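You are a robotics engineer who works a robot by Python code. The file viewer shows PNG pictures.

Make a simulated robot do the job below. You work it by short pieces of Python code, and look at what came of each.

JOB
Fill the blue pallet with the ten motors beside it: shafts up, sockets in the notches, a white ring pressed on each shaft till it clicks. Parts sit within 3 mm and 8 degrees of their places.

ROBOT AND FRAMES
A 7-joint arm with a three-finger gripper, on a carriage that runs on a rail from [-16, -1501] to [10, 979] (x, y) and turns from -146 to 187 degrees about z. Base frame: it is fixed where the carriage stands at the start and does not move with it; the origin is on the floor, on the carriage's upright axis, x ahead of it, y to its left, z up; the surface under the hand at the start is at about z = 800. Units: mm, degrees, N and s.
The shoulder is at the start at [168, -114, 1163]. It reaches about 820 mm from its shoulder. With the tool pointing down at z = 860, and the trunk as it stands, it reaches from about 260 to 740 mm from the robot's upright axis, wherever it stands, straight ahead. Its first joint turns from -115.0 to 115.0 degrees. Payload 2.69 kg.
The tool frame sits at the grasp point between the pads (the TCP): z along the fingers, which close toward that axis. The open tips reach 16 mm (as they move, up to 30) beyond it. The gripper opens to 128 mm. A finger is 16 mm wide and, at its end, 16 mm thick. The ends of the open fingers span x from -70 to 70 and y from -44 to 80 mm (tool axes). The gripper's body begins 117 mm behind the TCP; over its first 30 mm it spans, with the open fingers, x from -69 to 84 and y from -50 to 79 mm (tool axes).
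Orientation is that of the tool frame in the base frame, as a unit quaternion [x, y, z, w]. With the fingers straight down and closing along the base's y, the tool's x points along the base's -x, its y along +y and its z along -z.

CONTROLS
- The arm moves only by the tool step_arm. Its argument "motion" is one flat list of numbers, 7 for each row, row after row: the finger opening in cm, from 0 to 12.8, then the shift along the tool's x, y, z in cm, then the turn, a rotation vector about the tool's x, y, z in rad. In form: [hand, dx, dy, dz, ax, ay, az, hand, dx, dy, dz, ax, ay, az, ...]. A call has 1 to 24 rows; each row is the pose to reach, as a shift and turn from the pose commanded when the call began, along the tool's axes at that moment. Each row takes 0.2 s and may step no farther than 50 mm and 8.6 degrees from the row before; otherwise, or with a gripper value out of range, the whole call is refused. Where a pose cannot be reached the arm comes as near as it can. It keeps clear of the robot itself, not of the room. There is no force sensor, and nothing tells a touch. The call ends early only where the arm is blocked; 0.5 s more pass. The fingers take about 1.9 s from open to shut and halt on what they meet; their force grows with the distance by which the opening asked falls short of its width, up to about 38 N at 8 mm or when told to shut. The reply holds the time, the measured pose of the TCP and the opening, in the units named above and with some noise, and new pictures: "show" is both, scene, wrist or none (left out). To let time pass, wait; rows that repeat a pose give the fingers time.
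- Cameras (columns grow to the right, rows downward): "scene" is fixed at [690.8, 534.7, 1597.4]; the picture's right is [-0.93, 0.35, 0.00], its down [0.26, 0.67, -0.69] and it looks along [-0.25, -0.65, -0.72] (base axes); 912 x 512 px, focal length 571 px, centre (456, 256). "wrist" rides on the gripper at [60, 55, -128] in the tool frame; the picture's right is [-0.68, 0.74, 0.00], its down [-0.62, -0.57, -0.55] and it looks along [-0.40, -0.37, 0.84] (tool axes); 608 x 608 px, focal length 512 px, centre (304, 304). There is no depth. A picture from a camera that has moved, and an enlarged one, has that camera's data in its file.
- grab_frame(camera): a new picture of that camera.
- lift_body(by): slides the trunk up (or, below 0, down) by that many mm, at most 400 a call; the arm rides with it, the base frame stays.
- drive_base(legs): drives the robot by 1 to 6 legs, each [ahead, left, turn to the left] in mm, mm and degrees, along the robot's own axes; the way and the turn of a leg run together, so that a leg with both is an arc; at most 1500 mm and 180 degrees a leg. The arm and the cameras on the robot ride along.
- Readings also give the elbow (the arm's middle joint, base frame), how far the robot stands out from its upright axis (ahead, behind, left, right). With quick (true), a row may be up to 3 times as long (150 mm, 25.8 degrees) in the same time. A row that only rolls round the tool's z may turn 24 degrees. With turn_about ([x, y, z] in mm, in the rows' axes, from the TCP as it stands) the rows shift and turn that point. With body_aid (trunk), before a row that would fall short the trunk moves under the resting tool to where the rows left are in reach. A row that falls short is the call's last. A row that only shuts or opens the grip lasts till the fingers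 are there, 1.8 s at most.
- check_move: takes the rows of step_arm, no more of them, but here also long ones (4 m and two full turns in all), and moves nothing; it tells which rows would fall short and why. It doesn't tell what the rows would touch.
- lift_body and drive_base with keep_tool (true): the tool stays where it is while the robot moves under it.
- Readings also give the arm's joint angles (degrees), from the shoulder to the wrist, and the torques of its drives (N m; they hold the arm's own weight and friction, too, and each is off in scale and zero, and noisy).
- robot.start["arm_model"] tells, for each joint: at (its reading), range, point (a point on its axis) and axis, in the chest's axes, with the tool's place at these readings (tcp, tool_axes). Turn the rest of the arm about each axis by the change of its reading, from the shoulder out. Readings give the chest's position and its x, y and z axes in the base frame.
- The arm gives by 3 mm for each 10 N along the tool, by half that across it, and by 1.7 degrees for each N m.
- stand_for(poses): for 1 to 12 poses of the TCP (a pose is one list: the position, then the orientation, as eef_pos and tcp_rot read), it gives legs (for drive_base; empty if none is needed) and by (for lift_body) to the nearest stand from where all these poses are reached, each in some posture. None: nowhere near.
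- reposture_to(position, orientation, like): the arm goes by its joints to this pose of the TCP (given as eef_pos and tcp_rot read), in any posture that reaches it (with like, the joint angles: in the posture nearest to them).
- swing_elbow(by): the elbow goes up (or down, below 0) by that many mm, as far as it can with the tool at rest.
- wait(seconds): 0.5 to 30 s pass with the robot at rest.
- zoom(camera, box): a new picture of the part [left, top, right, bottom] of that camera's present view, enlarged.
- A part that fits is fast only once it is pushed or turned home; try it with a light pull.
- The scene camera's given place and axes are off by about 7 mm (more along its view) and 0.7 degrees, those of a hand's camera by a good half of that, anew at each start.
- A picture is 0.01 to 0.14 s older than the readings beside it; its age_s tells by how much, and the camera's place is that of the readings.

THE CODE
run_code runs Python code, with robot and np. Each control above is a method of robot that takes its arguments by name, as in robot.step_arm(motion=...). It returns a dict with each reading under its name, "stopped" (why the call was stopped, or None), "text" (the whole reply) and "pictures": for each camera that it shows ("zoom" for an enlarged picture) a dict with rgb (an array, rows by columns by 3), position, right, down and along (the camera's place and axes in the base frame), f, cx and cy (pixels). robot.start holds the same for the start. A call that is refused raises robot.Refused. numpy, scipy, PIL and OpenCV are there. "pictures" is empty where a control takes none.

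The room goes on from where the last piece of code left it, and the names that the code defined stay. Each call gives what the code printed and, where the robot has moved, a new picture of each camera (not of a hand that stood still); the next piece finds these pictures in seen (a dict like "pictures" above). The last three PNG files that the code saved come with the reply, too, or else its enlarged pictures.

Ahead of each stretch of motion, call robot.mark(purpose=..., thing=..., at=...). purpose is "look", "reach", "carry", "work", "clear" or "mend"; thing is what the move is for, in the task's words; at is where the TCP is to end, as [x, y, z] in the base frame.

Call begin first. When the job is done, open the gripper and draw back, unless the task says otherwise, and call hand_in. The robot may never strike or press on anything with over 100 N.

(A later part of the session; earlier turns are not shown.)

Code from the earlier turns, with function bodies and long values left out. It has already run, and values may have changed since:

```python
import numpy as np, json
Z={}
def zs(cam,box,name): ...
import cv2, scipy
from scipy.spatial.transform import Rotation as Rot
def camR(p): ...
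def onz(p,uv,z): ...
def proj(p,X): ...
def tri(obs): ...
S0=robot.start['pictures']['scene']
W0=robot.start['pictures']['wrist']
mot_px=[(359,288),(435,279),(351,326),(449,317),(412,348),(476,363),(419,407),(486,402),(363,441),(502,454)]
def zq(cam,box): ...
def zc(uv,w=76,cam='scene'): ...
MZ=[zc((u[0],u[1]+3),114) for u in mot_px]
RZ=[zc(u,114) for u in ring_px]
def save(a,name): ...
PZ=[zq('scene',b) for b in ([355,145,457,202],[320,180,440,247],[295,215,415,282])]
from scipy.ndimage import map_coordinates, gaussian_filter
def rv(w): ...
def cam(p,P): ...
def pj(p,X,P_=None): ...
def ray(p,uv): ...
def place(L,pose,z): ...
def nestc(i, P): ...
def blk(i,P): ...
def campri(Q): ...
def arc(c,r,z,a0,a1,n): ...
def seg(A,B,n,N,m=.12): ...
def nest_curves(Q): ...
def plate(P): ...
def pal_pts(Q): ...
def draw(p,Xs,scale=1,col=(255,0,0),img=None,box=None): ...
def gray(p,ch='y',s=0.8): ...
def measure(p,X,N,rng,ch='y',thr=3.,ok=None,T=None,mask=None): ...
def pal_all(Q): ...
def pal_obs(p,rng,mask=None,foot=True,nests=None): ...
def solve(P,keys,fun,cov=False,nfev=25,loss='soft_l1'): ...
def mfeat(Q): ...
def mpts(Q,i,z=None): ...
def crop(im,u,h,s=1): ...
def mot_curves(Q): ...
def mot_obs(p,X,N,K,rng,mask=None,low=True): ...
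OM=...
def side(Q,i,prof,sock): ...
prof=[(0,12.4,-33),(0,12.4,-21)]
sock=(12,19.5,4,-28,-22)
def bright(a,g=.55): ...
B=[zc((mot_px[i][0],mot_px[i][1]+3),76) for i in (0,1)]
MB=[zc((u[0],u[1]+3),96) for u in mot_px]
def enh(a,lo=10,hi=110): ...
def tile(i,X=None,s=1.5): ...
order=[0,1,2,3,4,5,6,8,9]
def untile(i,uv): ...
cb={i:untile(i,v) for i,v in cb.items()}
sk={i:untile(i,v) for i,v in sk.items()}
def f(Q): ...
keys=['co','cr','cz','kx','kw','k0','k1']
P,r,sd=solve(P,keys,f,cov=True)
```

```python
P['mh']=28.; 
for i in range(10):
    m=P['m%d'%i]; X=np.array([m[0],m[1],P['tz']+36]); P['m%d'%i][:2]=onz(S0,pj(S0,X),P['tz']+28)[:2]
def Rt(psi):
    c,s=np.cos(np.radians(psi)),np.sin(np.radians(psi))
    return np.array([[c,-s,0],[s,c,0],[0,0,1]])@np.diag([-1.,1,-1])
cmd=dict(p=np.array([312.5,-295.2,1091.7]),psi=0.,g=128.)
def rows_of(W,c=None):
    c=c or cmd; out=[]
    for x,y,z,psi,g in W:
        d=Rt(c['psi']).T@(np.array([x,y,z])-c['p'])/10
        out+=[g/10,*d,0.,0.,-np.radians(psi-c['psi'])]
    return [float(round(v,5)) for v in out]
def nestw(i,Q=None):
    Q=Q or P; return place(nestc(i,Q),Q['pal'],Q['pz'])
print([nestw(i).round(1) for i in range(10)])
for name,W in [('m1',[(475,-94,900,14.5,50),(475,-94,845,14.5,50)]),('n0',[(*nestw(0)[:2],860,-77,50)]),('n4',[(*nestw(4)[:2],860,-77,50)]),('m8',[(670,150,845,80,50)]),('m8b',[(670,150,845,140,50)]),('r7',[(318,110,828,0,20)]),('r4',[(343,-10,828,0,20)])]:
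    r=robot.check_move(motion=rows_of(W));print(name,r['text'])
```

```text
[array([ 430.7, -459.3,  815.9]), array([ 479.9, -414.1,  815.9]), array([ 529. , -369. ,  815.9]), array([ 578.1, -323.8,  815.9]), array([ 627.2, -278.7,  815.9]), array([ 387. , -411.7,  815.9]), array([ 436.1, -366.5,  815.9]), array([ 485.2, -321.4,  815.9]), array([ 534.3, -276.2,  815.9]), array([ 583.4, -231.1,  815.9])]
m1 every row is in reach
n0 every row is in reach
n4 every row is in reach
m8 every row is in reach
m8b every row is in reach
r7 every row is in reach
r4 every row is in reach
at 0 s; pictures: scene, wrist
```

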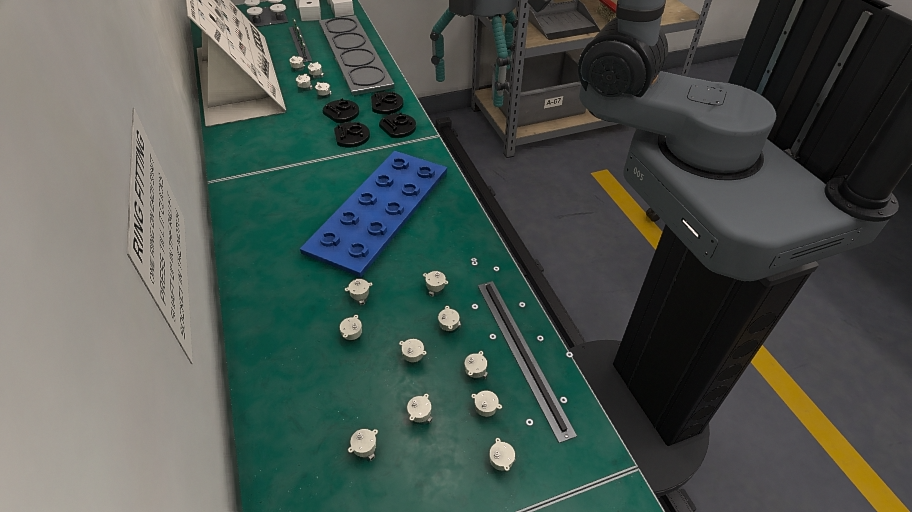

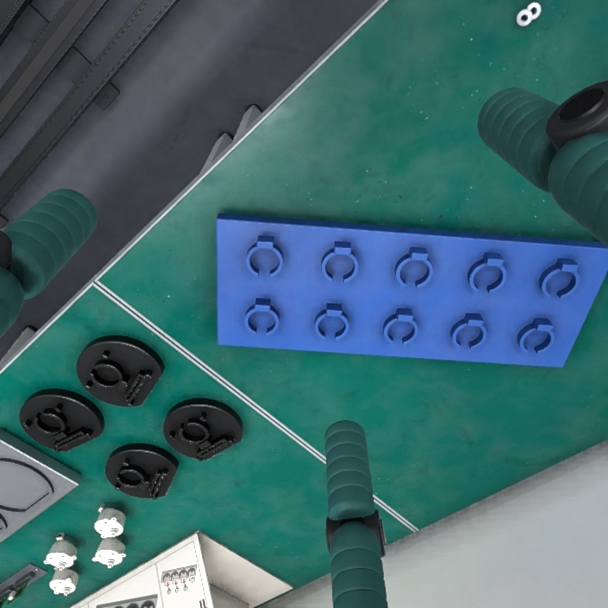

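```python
ST=[dict(r={k:v for k,v in robot.start.items() if k!='pictures'},cmd=dict(cmd),w=W0)]
def wz(box):
    p=zq('wrist',box);p['cam']='w';p['st']=len(ST)-1;return p
def sz(box):
    p=zq('scene',box);p['cam']='s';return p
def wzX(X,w=150):
    u=pj(ST[-1]['w'],X)+.5;u=np.clip(u,w/2,608-w/2);return wz([u[0]-w/2,u[1]-w/2,u[0]+w/2,u[1]+w/2])
def szX(X,w=114):
    u=pj(S0,X)+.5;h=w*512/912;u=np.clip(u,[w/2,h/2],[912-w/2,512-h/2]);return sz([u[0]-w/2,u[1]-h/2,u[0]+w/2,u[1]+h/2])
FZ0=[wz([0,160,150,310]),wz([275,400,425,550]),wz([458,60,608,210]),sz([410,20,562,105])]
def path(vias,psi=None,g=None,step=42.,rad=30.,turn=(0,1),gspan=(0,1),last=None,nmin=2):
    """smooth rows from the commanded pose through the vias (corners rounded)"""
    p0=cmd['p'];psi=cmd['psi'] if psi is None else psi;g=cmd['g'] if g is None else g
    V=[p0]+[np.array(v,float) for v in vias];pts=[V[0]]
    for a,b,c in zip(V,V[1:],V[2:]):
        la,lc=np.linalg.norm(a-b),np.linalg.norm(c-b)
        A=b+(a-b)/la*min(rad,la*.5);C=b+(c-b)/lc*min(rad,lc*.5)
        pts+=[(1-t)**2*A+2*t*(1-t)*b+t*t*C for t in np.linspace(0,1,12)]
    pts=np.array(pts+[V[-1]]);s=np.r_[0,np.cumsum(np.linalg.norm(np.diff(pts,axis=0),axis=1)+1e-9)];L=s[-1]
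    dpsi=psi-cmd['psi']
    for n in range(nmin,200):
        v=np.ones(n)
        if n>=6: v[[0,-1]]=.4;v[[1,-2]]=.78
        elif n>=3: v[[0,-1]]=.6
        if last and n>=3: v[-1]*=last
        u=np.cumsum(v)/v.sum();t=np.arange(1,n+1)/n
        X=np.stack([np.interp(u*L,s,pts[:,k]) for k in range(3)],-1)
        a=cmd['psi']+dpsi*np.clip((t-turn[0])/(turn[1]-turn[0]),0,1)
        G=cmd['g']+(g-cmd['g'])*np.clip((t-gspan[0])/(gspan[1]-gspan[0]),0,1)
        if np.linalg.norm(np.diff(np.vstack([p0,X]),axis=0),axis=1).max()<=step and abs(np.diff(np.r_[cmd['psi'],a])).max()<=8.5: break
    return [(*X[i],a[i],G[i]) for i in range(n)]
def run(W,check=True):
    if check and len(W)<=24:
        t=robot.check_move(motion=rows_of(W))['text']
        assert 'every row is in reach' in t,t
    assert len(W)<=24,len(W)
    r=robot.step_arm(motion=rows_of(W))
    x=W[-1];cmd.update(p=np.array(x[:3],float),psi=float(x[3]),g=float(x[4]))
    w=robot.grab_frame(camera='wrist')['pictures']['wrist'];w['cam']='w';w['st']=len(ST)
    ST.append(dict(r=r,cmd=dict(cmd),w=w))
    e=(Rot.from_quat(r['tcp_rot'])*Rot.from_matrix(Rt(cmd['psi'])).inv()).as_rotvec(degrees=True)
    print('st',len(ST)-1,'rows',len(W),'t',r['time'],'cmd',cmd['p'].round(1),round(cmd['psi'],1),'err',(np.array(r['eef_pos'])-cmd['p']).round(1),e.round(2),'gap',r['finger_gap'],'j',r['joint angles'],'tq',r['joint torques'],'STOPPED '+str(r['stopped']) if r['stopped'] else '')
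    if r['stopped']: raise RuntimeError(r['text'])
    return r
m=P['m1'];tgt=[m[0],m[1],905]
robot.mark(purpose='reach',thing='motor',at=[m[0],m[1],850])
W=path([[m[0],m[1],945],tgt],psi=14.5,g=50,rad=60)
r=run(W);print(r['text'])
```

```text
st 1 rows 10 t 2.5 cmd [ 472.8 -100.7  905. ] 14.5 err [1.4 2.3 1. ] [ 0.13 -0.1  -0.14] gap 49.6 j [13.4, 0.1, 32.6, 135.2, -2.9, 14.1, -32.1] tq [1.14, -0.2, -13.59, -1.55, 0.03, 0.01, -0.02] 
time: 2.5
eef_pos: [474.2, -98.4, 906.0]
tcp_rot: [-0.125, 0.992, 0.001, 0.001]
finger_gap: 49.6
joint angles: [13.4, 0.1, 32.6, 135.2, -2.9, 14.1, -32.1]
joint torques: [1.14, -0.2, -13.59, -1.55, 0.03, 0.01, -0.02]
elbow: [390.8, -79.3, 1406.4]
joints allow a turn about the tool's z of: [220.0, -150.0]
trunk travel left (down, up): [-800.0, 190.0]
robot x, y, heading: [1.6, 0.9, -0.1]
stands out: [535.0, 219.0, 1190.0, 1712.0]
chest position: [-0.8, -0.0, 1182.8]
chest axes: [[1.0, 0.0, 0.0002], [0.0, 1.0, -0.0001], [-0.0002, 0.0001, 1.0]]
at 3 s; pictures: scene, wrist, 064_zoom.png, 065_zoom.png, 066_zoom.png
```

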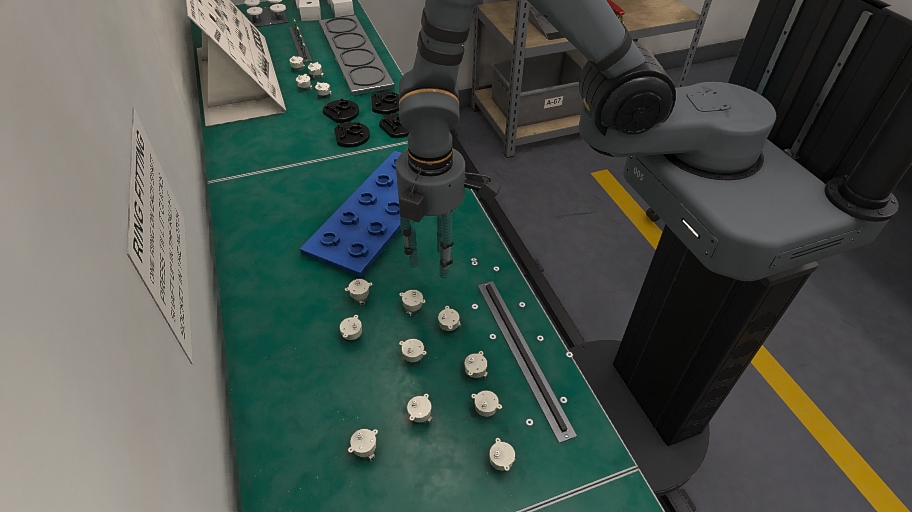

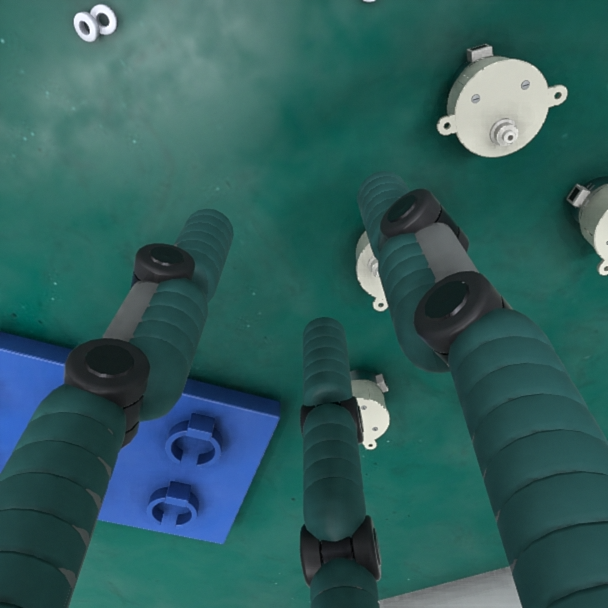

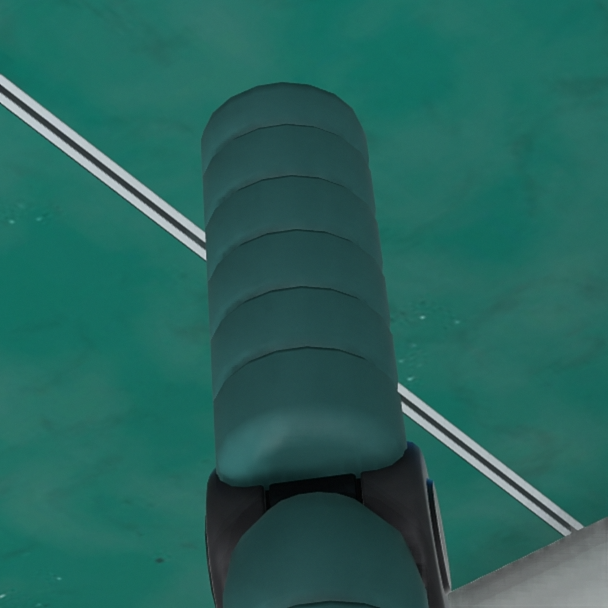

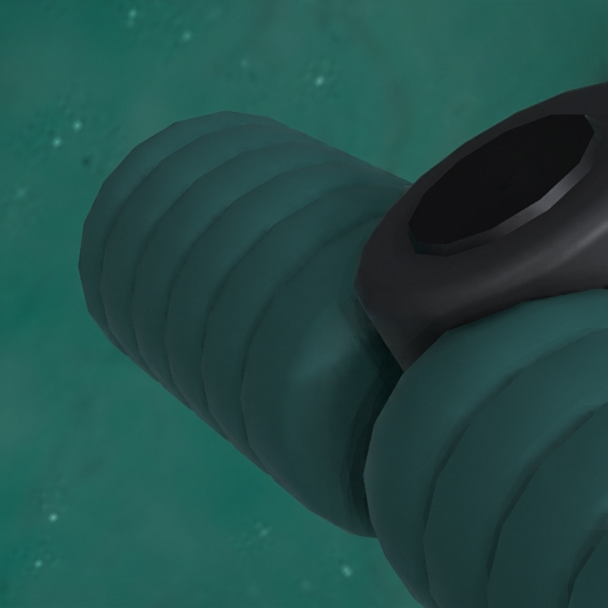

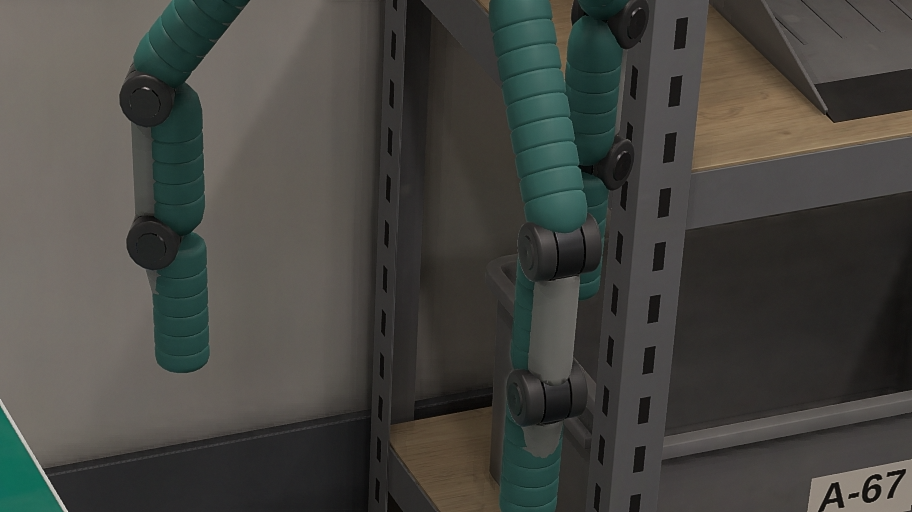

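```python
S1=robot.grab_frame(camera='scene')['pictures']['scene'];S1['cam']='s'
d=np.abs(S1['rgb'].astype(int)-S0['rgb']).sum(2)
save(cv2.resize(np.clip(d,0,255).astype(np.uint8)[120:500,260:620],None,fx=2.5,fy=2.5),'o1')
a=sz([355,225,490,325]);save(a['rgb'],'o2')
print(onz(S0,(412,297),P['tz']+28),P['m1'])
b=wz([330,170,480,320]);save(b['rgb'],'o3')
```

```text
[524.566 -73.595 833.069] [ 472.764 -100.741    0.777]
at 3 s; pictures: o1.png, o2.png, o3.png
```

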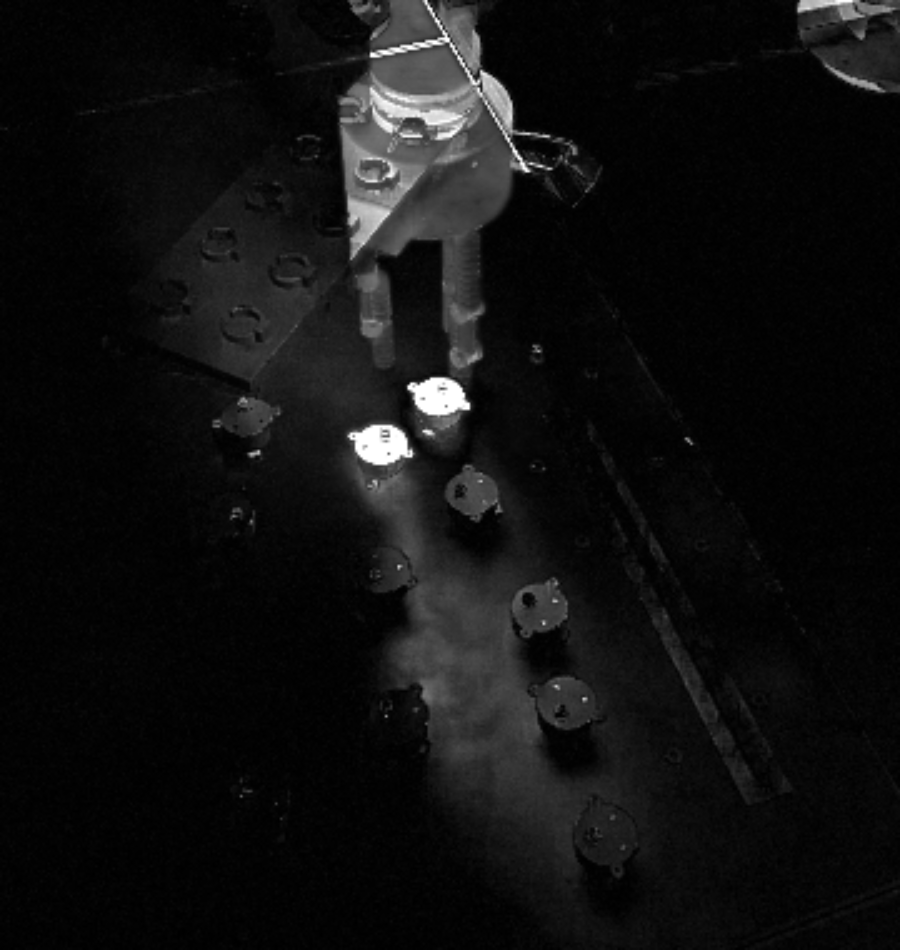

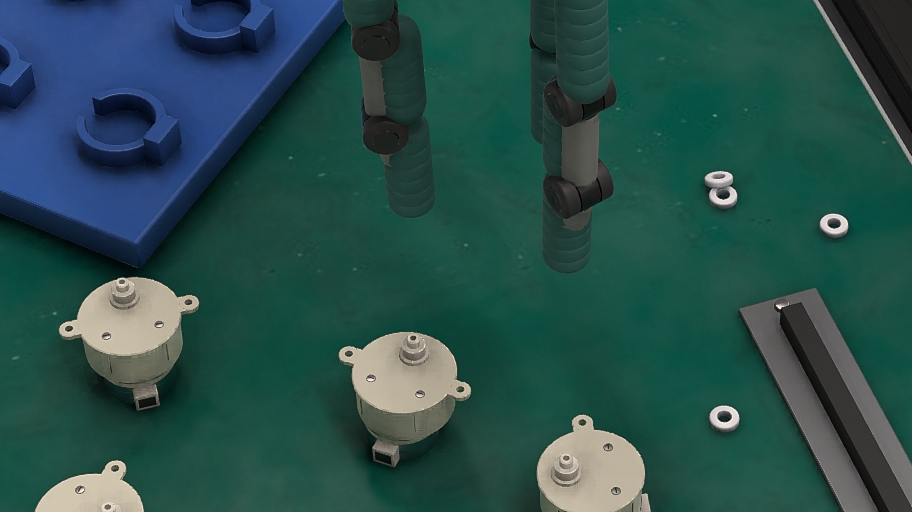

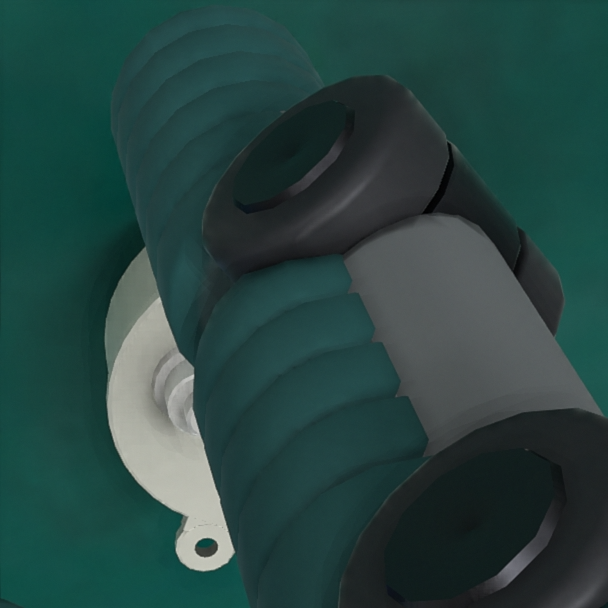

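```python
def mot_curves(Q):
    C=[]
    for z,k in ((0,0),(Q['rz'],5)):
        for a0 in (-72,108): C.append(arc((0,0),Q['R'],z,a0,a0+144,22)+(k,))
    for s in (1,-1):
        C.append(arc((0,s*Q['ey']),Q['eo'],0,s*90-90,s*90+90,9)+(1,))
        X,N=arc((0,s*Q['ey']),Q['er'],0,0,330,12);C.append((X,-N,3))
    X,N=arc((-Q['sx'],0),Q['hr'],Q['sh'],0,330,12);C.append((X,-N,3))
    return np.vstack([c[0] for c in C]),np.vstack([c[1] for c in C]),np.concatenate([[c[2]]*len(c[0]) for c in C])
def pxmm(p,X):
    R,o=cam(p,P);return p['f']/((np.asarray(X)-o)@R[2])
def fit_motor(pics,key,rngs=(2.5,1.2,.6,.4),z=None,masks=None,quiet=False):
    global P
    for rm in rngs:
        X,N,K=mpts(P,key,z)
        O=[]
        for j,p in enumerate(pics):
            s=pxmm(p,X.mean(0));a=mot_obs(p,X,N,K,max(2,rm*s),mask=None if masks is None else masks[j],low=False)
            if rm>1: k=K[a[0]]!=3;a=tuple(x[k] for x in a)
            O.append((p,s)+a)
        def f(Q):
            X=mpts(Q,key,z)[0];return np.concatenate([((pj(p,X[i],Q)-u)*n).sum(1)/s/.1 for p,s,i,u,n in O])
        P,r=solve(P,['m%d'%key],f)
    if not quiet: print('motor',key,P['m%d'%key][:2].round(2),np.degrees(P['m%d'%key][2]).round(1),'n',[len(o[2]) for o in O],'med mm',(np.median(abs(r.fun))*.1).round(3))
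    return O
zt=P['tz']+28
P['m11']=P['m1'].copy()   # old place of motor 1
P['m1'][:2]=(onz(a,(347,354),zt)[:2]+onz(a,(462,390),zt)[:2])/2
M1Z=szX([*P['m1'][:2],zt-5])
fit_motor([M1Z],1)
for i in range(10): fit_motor([MZ[i]],11 if i==1 else i,(1.2,.6,.4))
W1=ST[1]['w']
A1=dict(m3=wz([425,25,585,185]),m0=wz([320,355,430,465]),pal=wz([100,380,280,560]),r=wz([45,0,147,102]),m1=b,fa=wz([140,180,270,310]),fb=wz([270,300,390,420]))
X=np.vstack([mpts(P,i)[0] for i in (0,1,3,4)]+[pal_pts(P)[0]])
save(draw(W1,X,2),'o1');save(A1['m3']['rgb'],'o2');save(A1['r']['rgb'],'o3')
```

```text
motor 1 [524.74 -73.47] 47.4 n [84] med mm 0.093
motor 0 [ 605.08 -129.98] 86.2 n [87] med mm 0.107
motor 11 [ 472.74 -100.84] 44.6 n [85] med mm 0.097
motor 2 [638.57 -51.52] -39.0 n [83] med mm 0.11
motor 3 [480.93 -11.88] 167.2 n [84] med mm 0.089
motor 4 [556.47  25.51] -137.7 n [84] med mm 0.112
motor 5 [472.98  87.36] 133.9 n [83] med mm 0.11
motor 6 [579.74 127.75] 130.8 n [83] med mm 0.113
motor 7 [483.38 154.32] -135.9 n [86] med mm 0.133
motor 8 [670.21 149.72] 109.6 n [84] med mm 0.107
motor 9 [495.06 236.99] 173.4 n [82] med mm 0.125
at 3 s; pictures: o1.png, o2.png, o3.png
```

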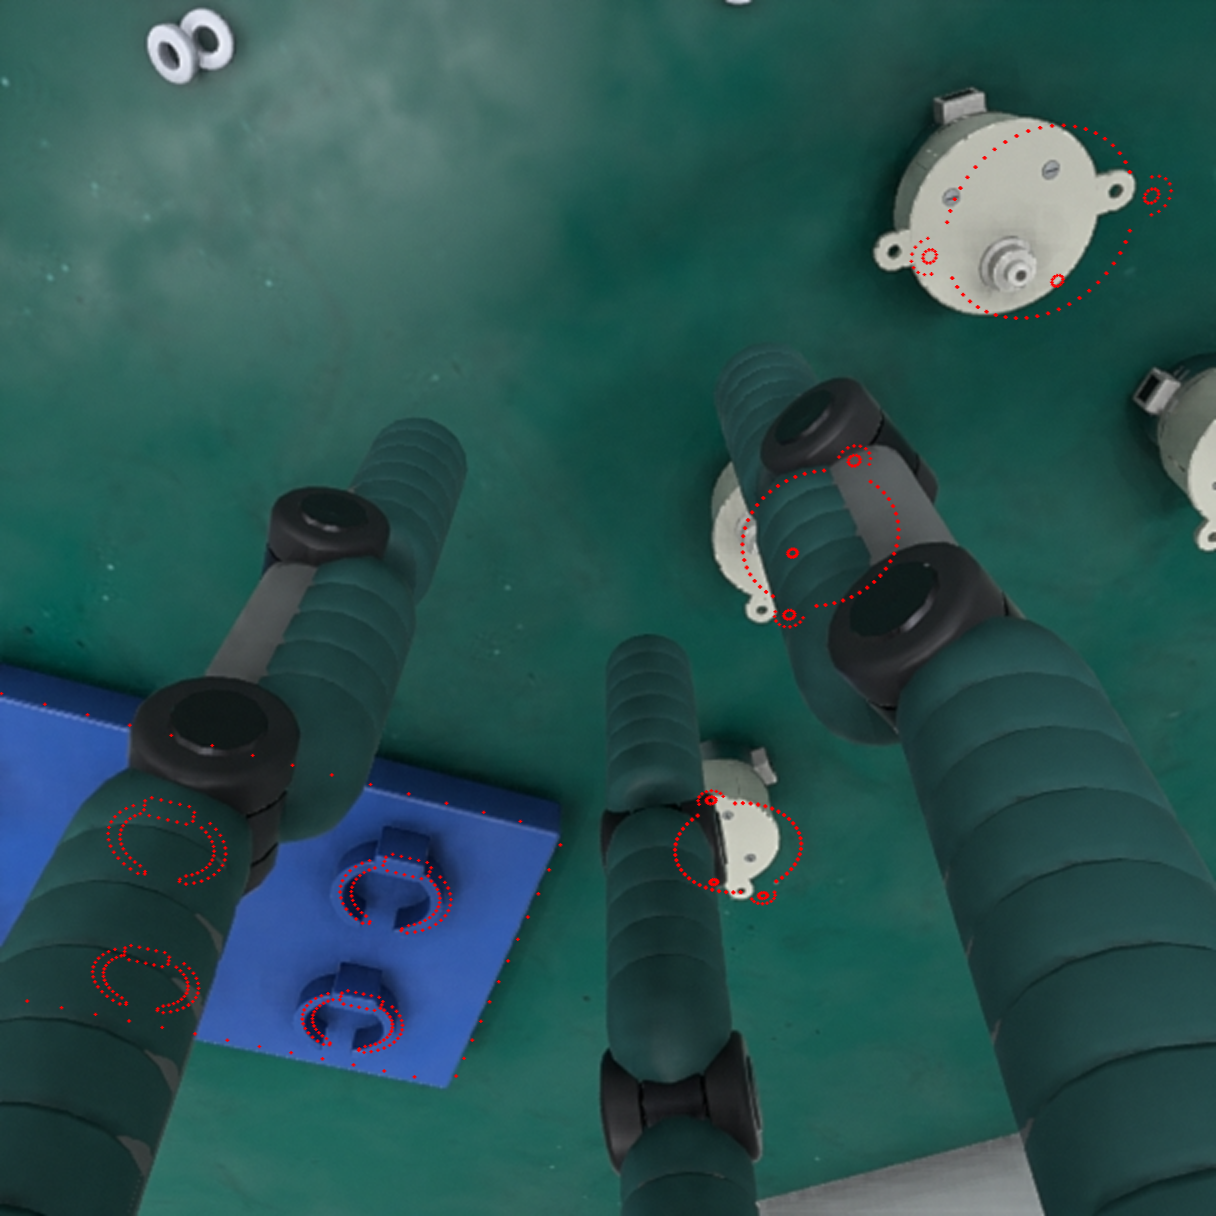

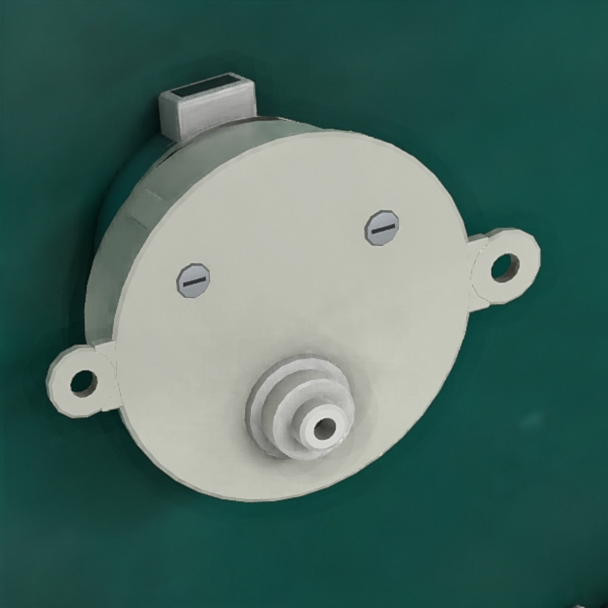

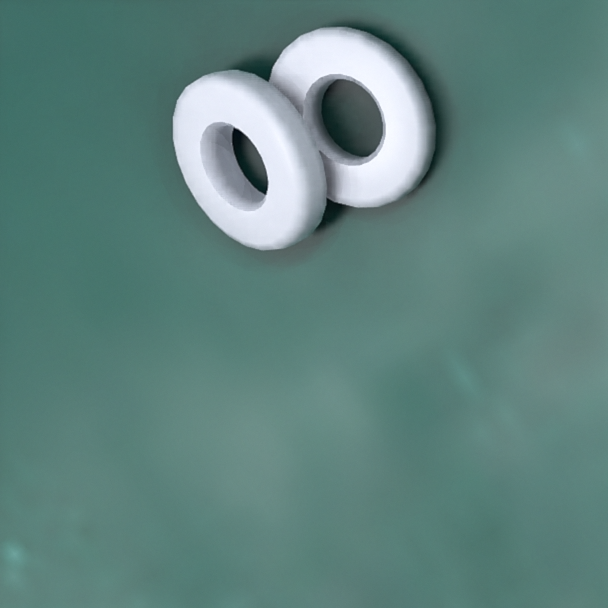

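```python
P['n0']=np.zeros(6);P['n1']=np.zeros(6)
P['qA']=np.array([386,-149,808.]);P['qB']=np.array([387,-141,807.])
PT=[(Z['h'],'qB',(382,33)),(Z['h'],'qA',(353.5,54)),(A1['r'],'qB',(344,119)),(A1['r'],'qA',(234,167)),(RZ[0],'qA',(396+146.5/2.5-.3,196+138/2.5-.3)),(RZ[0],'qB',(396+163.5/2.5-.3,196+209/2.5-.3))]
MPT=[(A1['m3'],3,[(505,267),(84,383),(325,428)]),(A1['m1'],1,[None,(206,547),None])]
def mfeat(Q): return np.array([[0,Q['ey'],0],[0,-Q['ey'],0],[-Q['sx'],0,Q['sh']]])
for p,i,U in MPT: print(pj(p,place(mfeat(P),P['m%d'%i],P['tz']+28)))
OP=[(p,)+pal_obs(p,3) for p in PZ+[Z['f'],Z['i']]]
OM=[]
for i in range(10):
    k=11 if i==1 else i; OM.append((MZ[i],k)+mot_obs(MZ[i],*mpts(P,k),2,low=False))
OM.append((M1Z,1)+mot_obs(M1Z,*mpts(P,1),2,low=False))
print(pj(W1,place(plate(P),P['pal'],P['pz'])))
```

```text
[[150.872 391.554]
 [572.686 276.901]
 [393.737 437.96 ]]
[[393.188 243.963]
 [261.535 556.266]
 [268.202 431.393]]
[[-339.143  430.983]
 [-431.145  240.038]
 [ 225.685  541.631]
 [ 282.499  415.801]]
at 3 s; pictures: none, as the robot has not moved
```

```python
MPT=[(A1['m3'],3,[(84,383),(505,267),(325,428)]),(A1['m1'],1,[None,(206,547),None])]
CP=[(W1,2,(223.3,543.2)),(W1,3,(279.5,416))]
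def npri(Q): return np.concatenate([Q[k]/np.array([.3,.3,.3,.7,.7,.7]) for k in Q if k[0]=='n' and k[1:].isdigit()])
SW=dict(s=.1,w=.1)
def fBA(Q,extra=True):
    r=[campri(Q),npri(Q)]
    X=pal_all(Q)[0]
    for p,i,u,n in OP: r.append(((pj(p,X[i],Q)-u)*n).sum(1)/.7)
    L=mot_curves(Q)[0]
    for p,m,i,u,n in OM: r.append(((pj(p,place(L[i],Q['m%d'%m],Q['tz']+28+Q.get('dz%d'%m,0)),Q)-u)*n).sum(1)/p.get('sg',.7))
    for p,k,u in PT: r.append((pj(p,Q[k],Q)-u)/1.)
    if extra:
        for p,m,U in MPT:
            x=pj(p,place(mfeat(Q),Q['m%d'%m],Q['tz']+28),Q)
            r+=[(a-b)/.3 for a,b in zip(x,U) if b is not None]
        for p,i,u in CP: r.append((pj(p,place(plate(Q)[i],Q['pal'],Q['pz']),Q)-u)/.15)
    return np.concatenate(r)
KC=['s_w','s_t','w_w','w_t'];KP=['pal','pz','pu','pv','b1','bh','LX','LY','rin','rout','wh','nw'];KM=['tz','ey','sx','sh','R','er','eo','hr','rz']
def allkeys(): return KC+KP+KM+['qA','qB']+sorted({'m%d'%o[1] for o in OM})+[k for k in P if k[0]=='n' and k[1:].isdigit()]
import time;t0=time.time()
P,r,sd=solve(P,allkeys(),fBA,cov=True,loss='linear',nfev=8);print(time.time()-t0)
def fmask(p):
    a=gaussian_filter(p['rgb'].astype(np.float32),(1,1,0));return a
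def bluemask(p,er=5):
    a=p['rgb'].astype(int);m=(a[...,2]-a[...,1]>12).astype(np.uint8)
    m=cv2.morphologyEx(m,cv2.MORPH_CLOSE,np.ones((5,5),np.uint8));return cv2.erode(m,np.ones((2*er+1,)*2,np.uint8))==0
OP0=OP[:];OM0=OM[:]
for rng in (6,3):
    OP=[(p,)+pal_obs(p,3) for p in PZ+[Z['f'],Z['i']]]+[(A1['pal'],)+pal_obs(A1['pal'],rng,bluemask(A1['pal']))]
    OM=OM0+[(A1[k],i)+mot_obs(A1[k],*mpts(P,i),rng,low=False) for k,i in (('m3',3),('m0',0),('m1',1))]
    A1['m3']['sg']=1.2
    P,r,sd=solve(P,allkeys(),lambda Q:fBA(Q,False),cov=True,nfev=8)
    print(len(r.fun),np.median(abs(r.fun)),r.fun.std())
for k in allkeys(): print(k,np.round(P[k],4),np.round(sd[k],4))
X=np.vstack([mpts(P,i)[0] for i in (0,1,3,4)]+[pal_pts(P)[0]])
save(draw(W1,X,2),'o1');save(draw(A1['m3'],X,2),'o2');save(draw(A1['pal'],X,2),'o3')
```

```text
2.8695313930511475
2814 0.2345218544404793 0.6257360395035977
2806 0.2311867284965517 0.4791843435515552
s_w [ 0.003 -0.011  0.005] [0.    0.002 0.002]
s_t [ 6.456  0.21  12.608] [2.859 2.688 3.498]
w_w [-0.004  0.002 -0.001] [0.001 0.002 0.002]
w_t [ 0.994  0.581 -0.934] [2.37  2.44  3.173]
pal [ 503.496 -341.547   -0.827] [2.904 2.912 0.003]
pz 820.5874 3.4622
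pu 65.8289 0.1739
pv 63.8008 0.1774
b1 21.1389 0.0581
bh 11.9738 0.0431
LX 66.9533 0.1979
LY 173.9077 0.4706
rin 13.0617 0.0463
rout 16.0973 0.0418
wh 8.3943 0.0312
nw 5.0358 0.0481
tz 805.4366 3.4446
ey 20.4216 0.0568
sx 7.9816 0.0287
sh 8.5433 0.0415
R 17.3894 0.0486
er 1.3026 0.009
eo 3.3304 0.0184
hr 1.0201 0.0125
rz -0.5301 0.0373
qA [ 378.395 -143.816  809.458] [2.409 2.427 3.485]
qB [ 379.472 -136.348  807.597] [2.401 2.419 3.486]
m0 [ 599.545 -132.838    1.506] [2.767 2.824 0.003]
m1 [519.837 -76.837   0.829] [2.56  2.606 0.003]
m11 [ 468.255 -104.02     0.778] [2.502 2.534 0.004]
m2 [632.786 -55.007  -0.679] [2.749 2.822 0.003]
m3 [476.311 -15.723   2.919] [2.422 2.465 0.003]
m4 [551.235  21.397  -2.404] [2.526 2.59  0.003]
m5 [468.4    82.751   2.338] [2.33  2.38  0.003]
m6 [574.304 122.884   2.283] [2.506 2.584 0.003]
m7 [478.701 149.165  -2.372] [2.314 2.371 0.003]
m8 [664.02  144.733   1.914] [2.678 2.777 0.003]
m9 [490.229 231.236   3.027] [2.313 2.376 0.003]
n0 [ 0.031  0.048 -0.389 -0.044  0.025  0.418] [0.294 0.297 0.523 0.593 0.583 0.657]
n1 [-0.013 -0.047  0.424 -0.021  0.015 -0.434] [0.292 0.296 0.543 0.591 0.584 0.661]
at 3 s; pictures: o1.png, o2.png, o3.png
```

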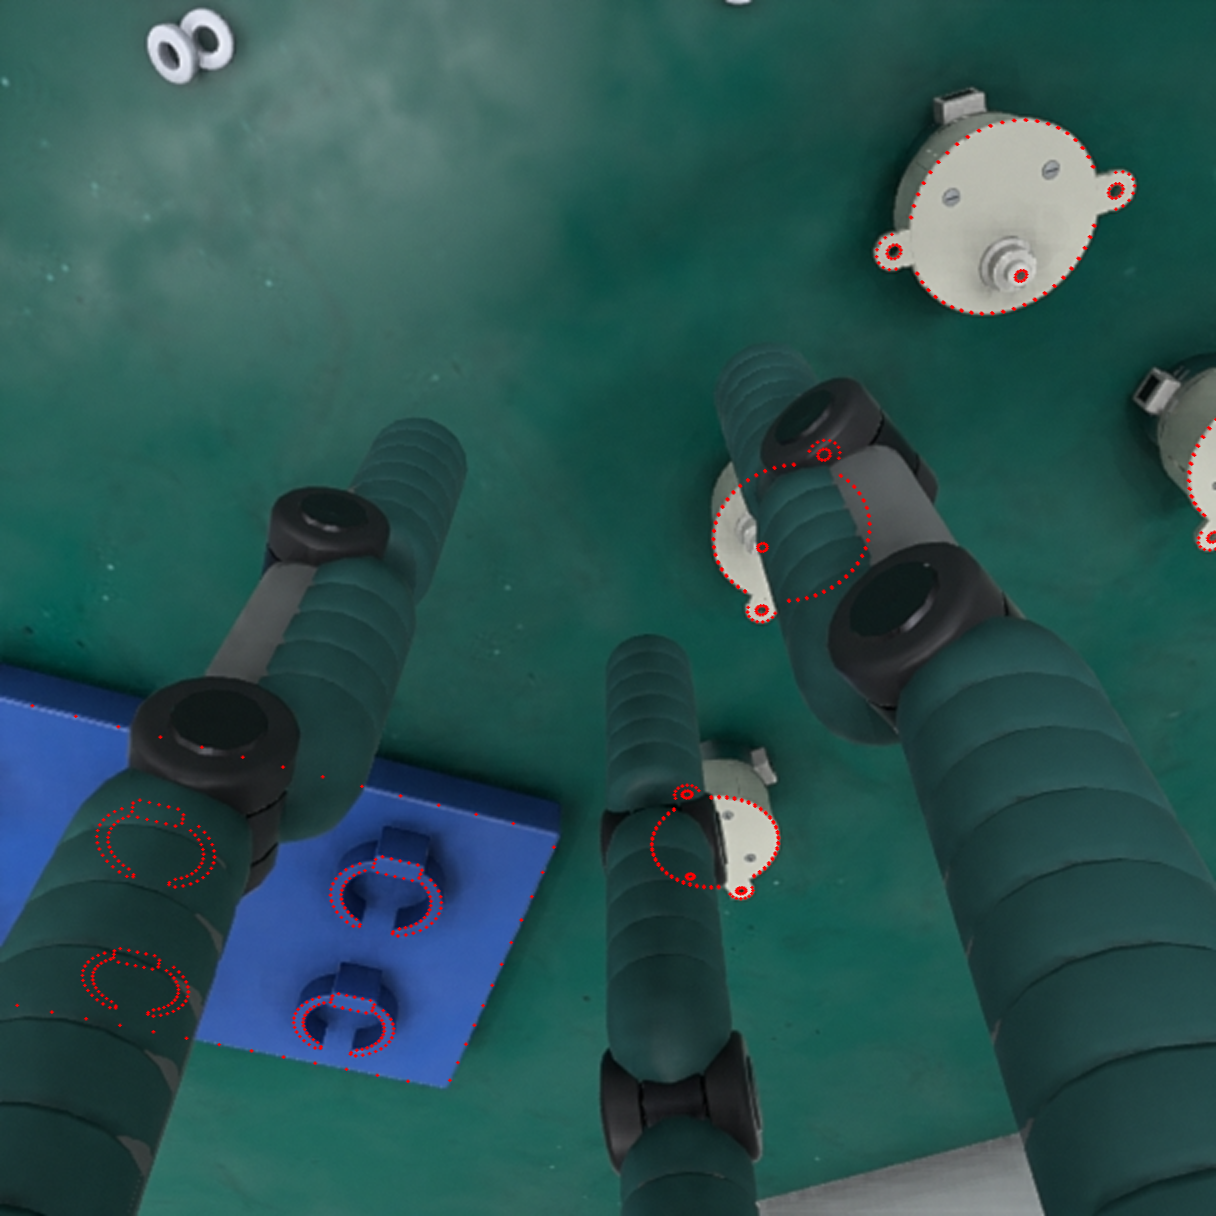

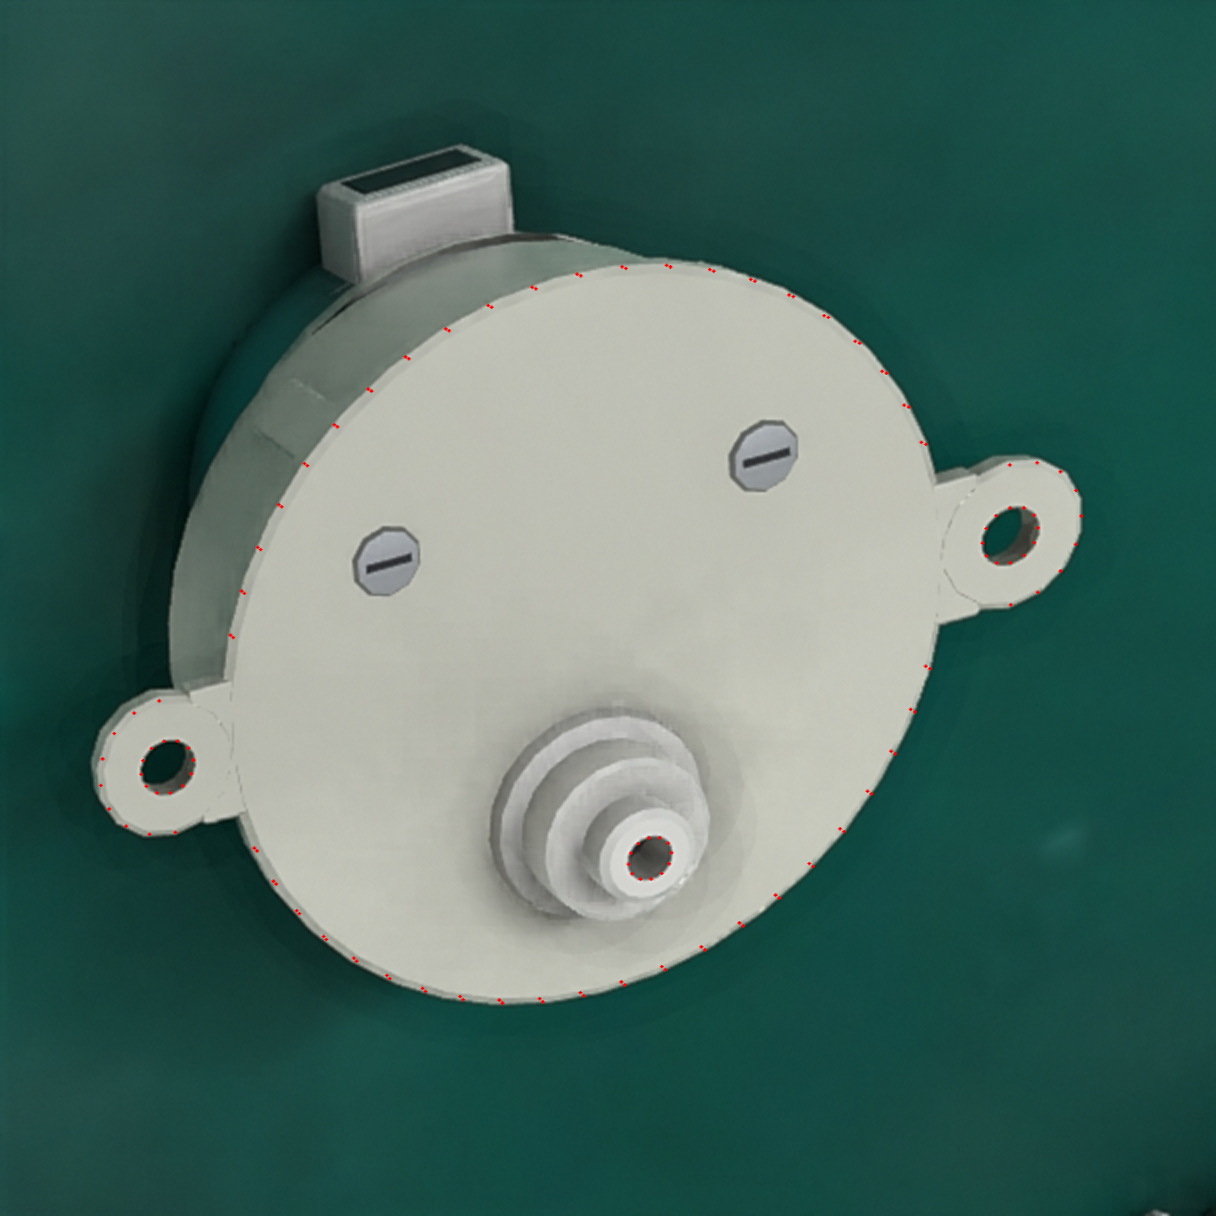

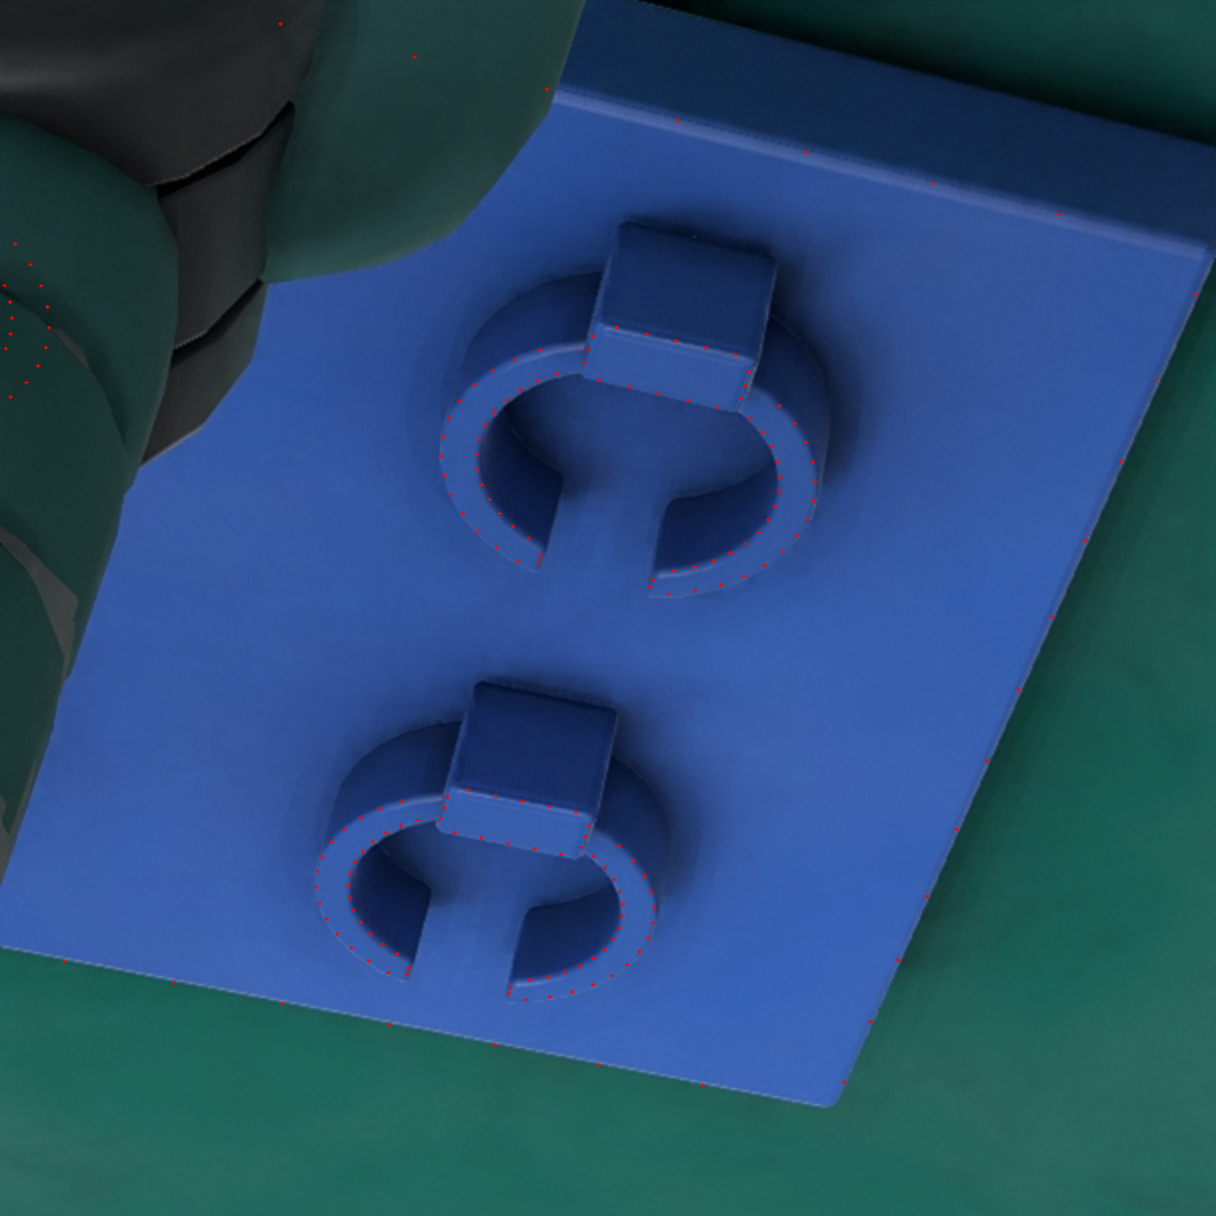

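```python
for s in ST:
    R=Rot.from_quat(s['r']['tcp_rot']).as_matrix();w=s['w']
    print(R.T@(w['position']-np.array(s['r']['eef_pos'])),(camR(w)@R).ravel(), w['age_s'])
az=np.radians(42.5);el=np.arccos(.8366)
MR=np.array([[-np.sin(az),np.cos(az),0],[-np.cos(az)*np.cos(el),-np.sin(az)*np.cos(el),-np.sin(el)],[-np.cos(az)*np.sin(el),-np.sin(az)*np.sin(el),np.cos(el)]])
MT=np.array([60.3,55.3,-128.4])
def tool(st,Q=None):
    Q=Q or P;w=ST[st]['w'];R0=camR(w);o=w['position'];k='n%d'%st
    if k in Q: R0=R0@rv(-(Q[k][3:]*1e-3)@R0).T.T if False else rv(Q[k][3:]*1e-3)@R0; o=o+Q[k][:3]
    R=R0.T@MR; return R,o-R@MT
for i in (0,1): print(tool(i),ST[i]['r']['eef_pos'])
P.update(fr=8.,fd=8.,ft0=16.,ft1=29.5)
def fing(st,Q,zt,gap=None,zs=(0,),n=36):
    R,o=tool(st,Q);gap=ST[st]['r']['finger_gap'] if gap is None else gap
    L=[arc((np.cos(a)*(gap/2+Q['fd']),np.sin(a)*(gap/2+Q['fd'])),Q['fr'],zt-z,0,360-360/n,n)[0] for a in np.radians([90,210,330]) for z in zs]
    return np.vstack(L)@R.T+o
FZ1=[wz([150,185,260,295]),wz([275,300,385,410]),wz([335,155,445,265]),sz([385,225,475,285])]
def ft(p,st,zt,s=1): return draw(p,fing(st,P,zt,zs=(0,20)),s,img=cv2.resize(enh(p['rgb'],10,150),None,fx=s,fy=s))
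save(np.vstack([np.hstack([ft(p,0,16) for p in FZ0[:3]]),np.hstack([ft(p,1,29.5) for p in FZ1[:3]])]),'o1')
save(np.vstack([ft(FZ0[3],0,16,1.4),ft(FZ1[3],1,29.5,1.4)]),'o2')
```

```text
[  60.557   56.057 -128.567] [-0.676  0.737 -0.001 -0.615 -0.565 -0.55  -0.406 -0.372  0.835] 0.023
[  60.819   54.267 -126.642] [-0.676  0.737 -0.    -0.616 -0.565 -0.549 -0.405 -0.371  0.836] 0.027
(array([[-1.   ,  0.001,  0.   ],
       [ 0.001,  1.   ,  0.   ],
       [-0.   ,  0.   , -1.   ]]), array([ 312.924, -294.845, 1091.605])) [312.9, -295.4, 1091.6]
(array([[-0.969, -0.247,  0.003],
       [-0.247,  0.969,  0.002],
       [-0.003,  0.001, -1.   ]]), array([474.076, -99.677, 904.769])) [474.2, -98.4, 906.0]
at 3 s; pictures: o1.png, o2.png
```

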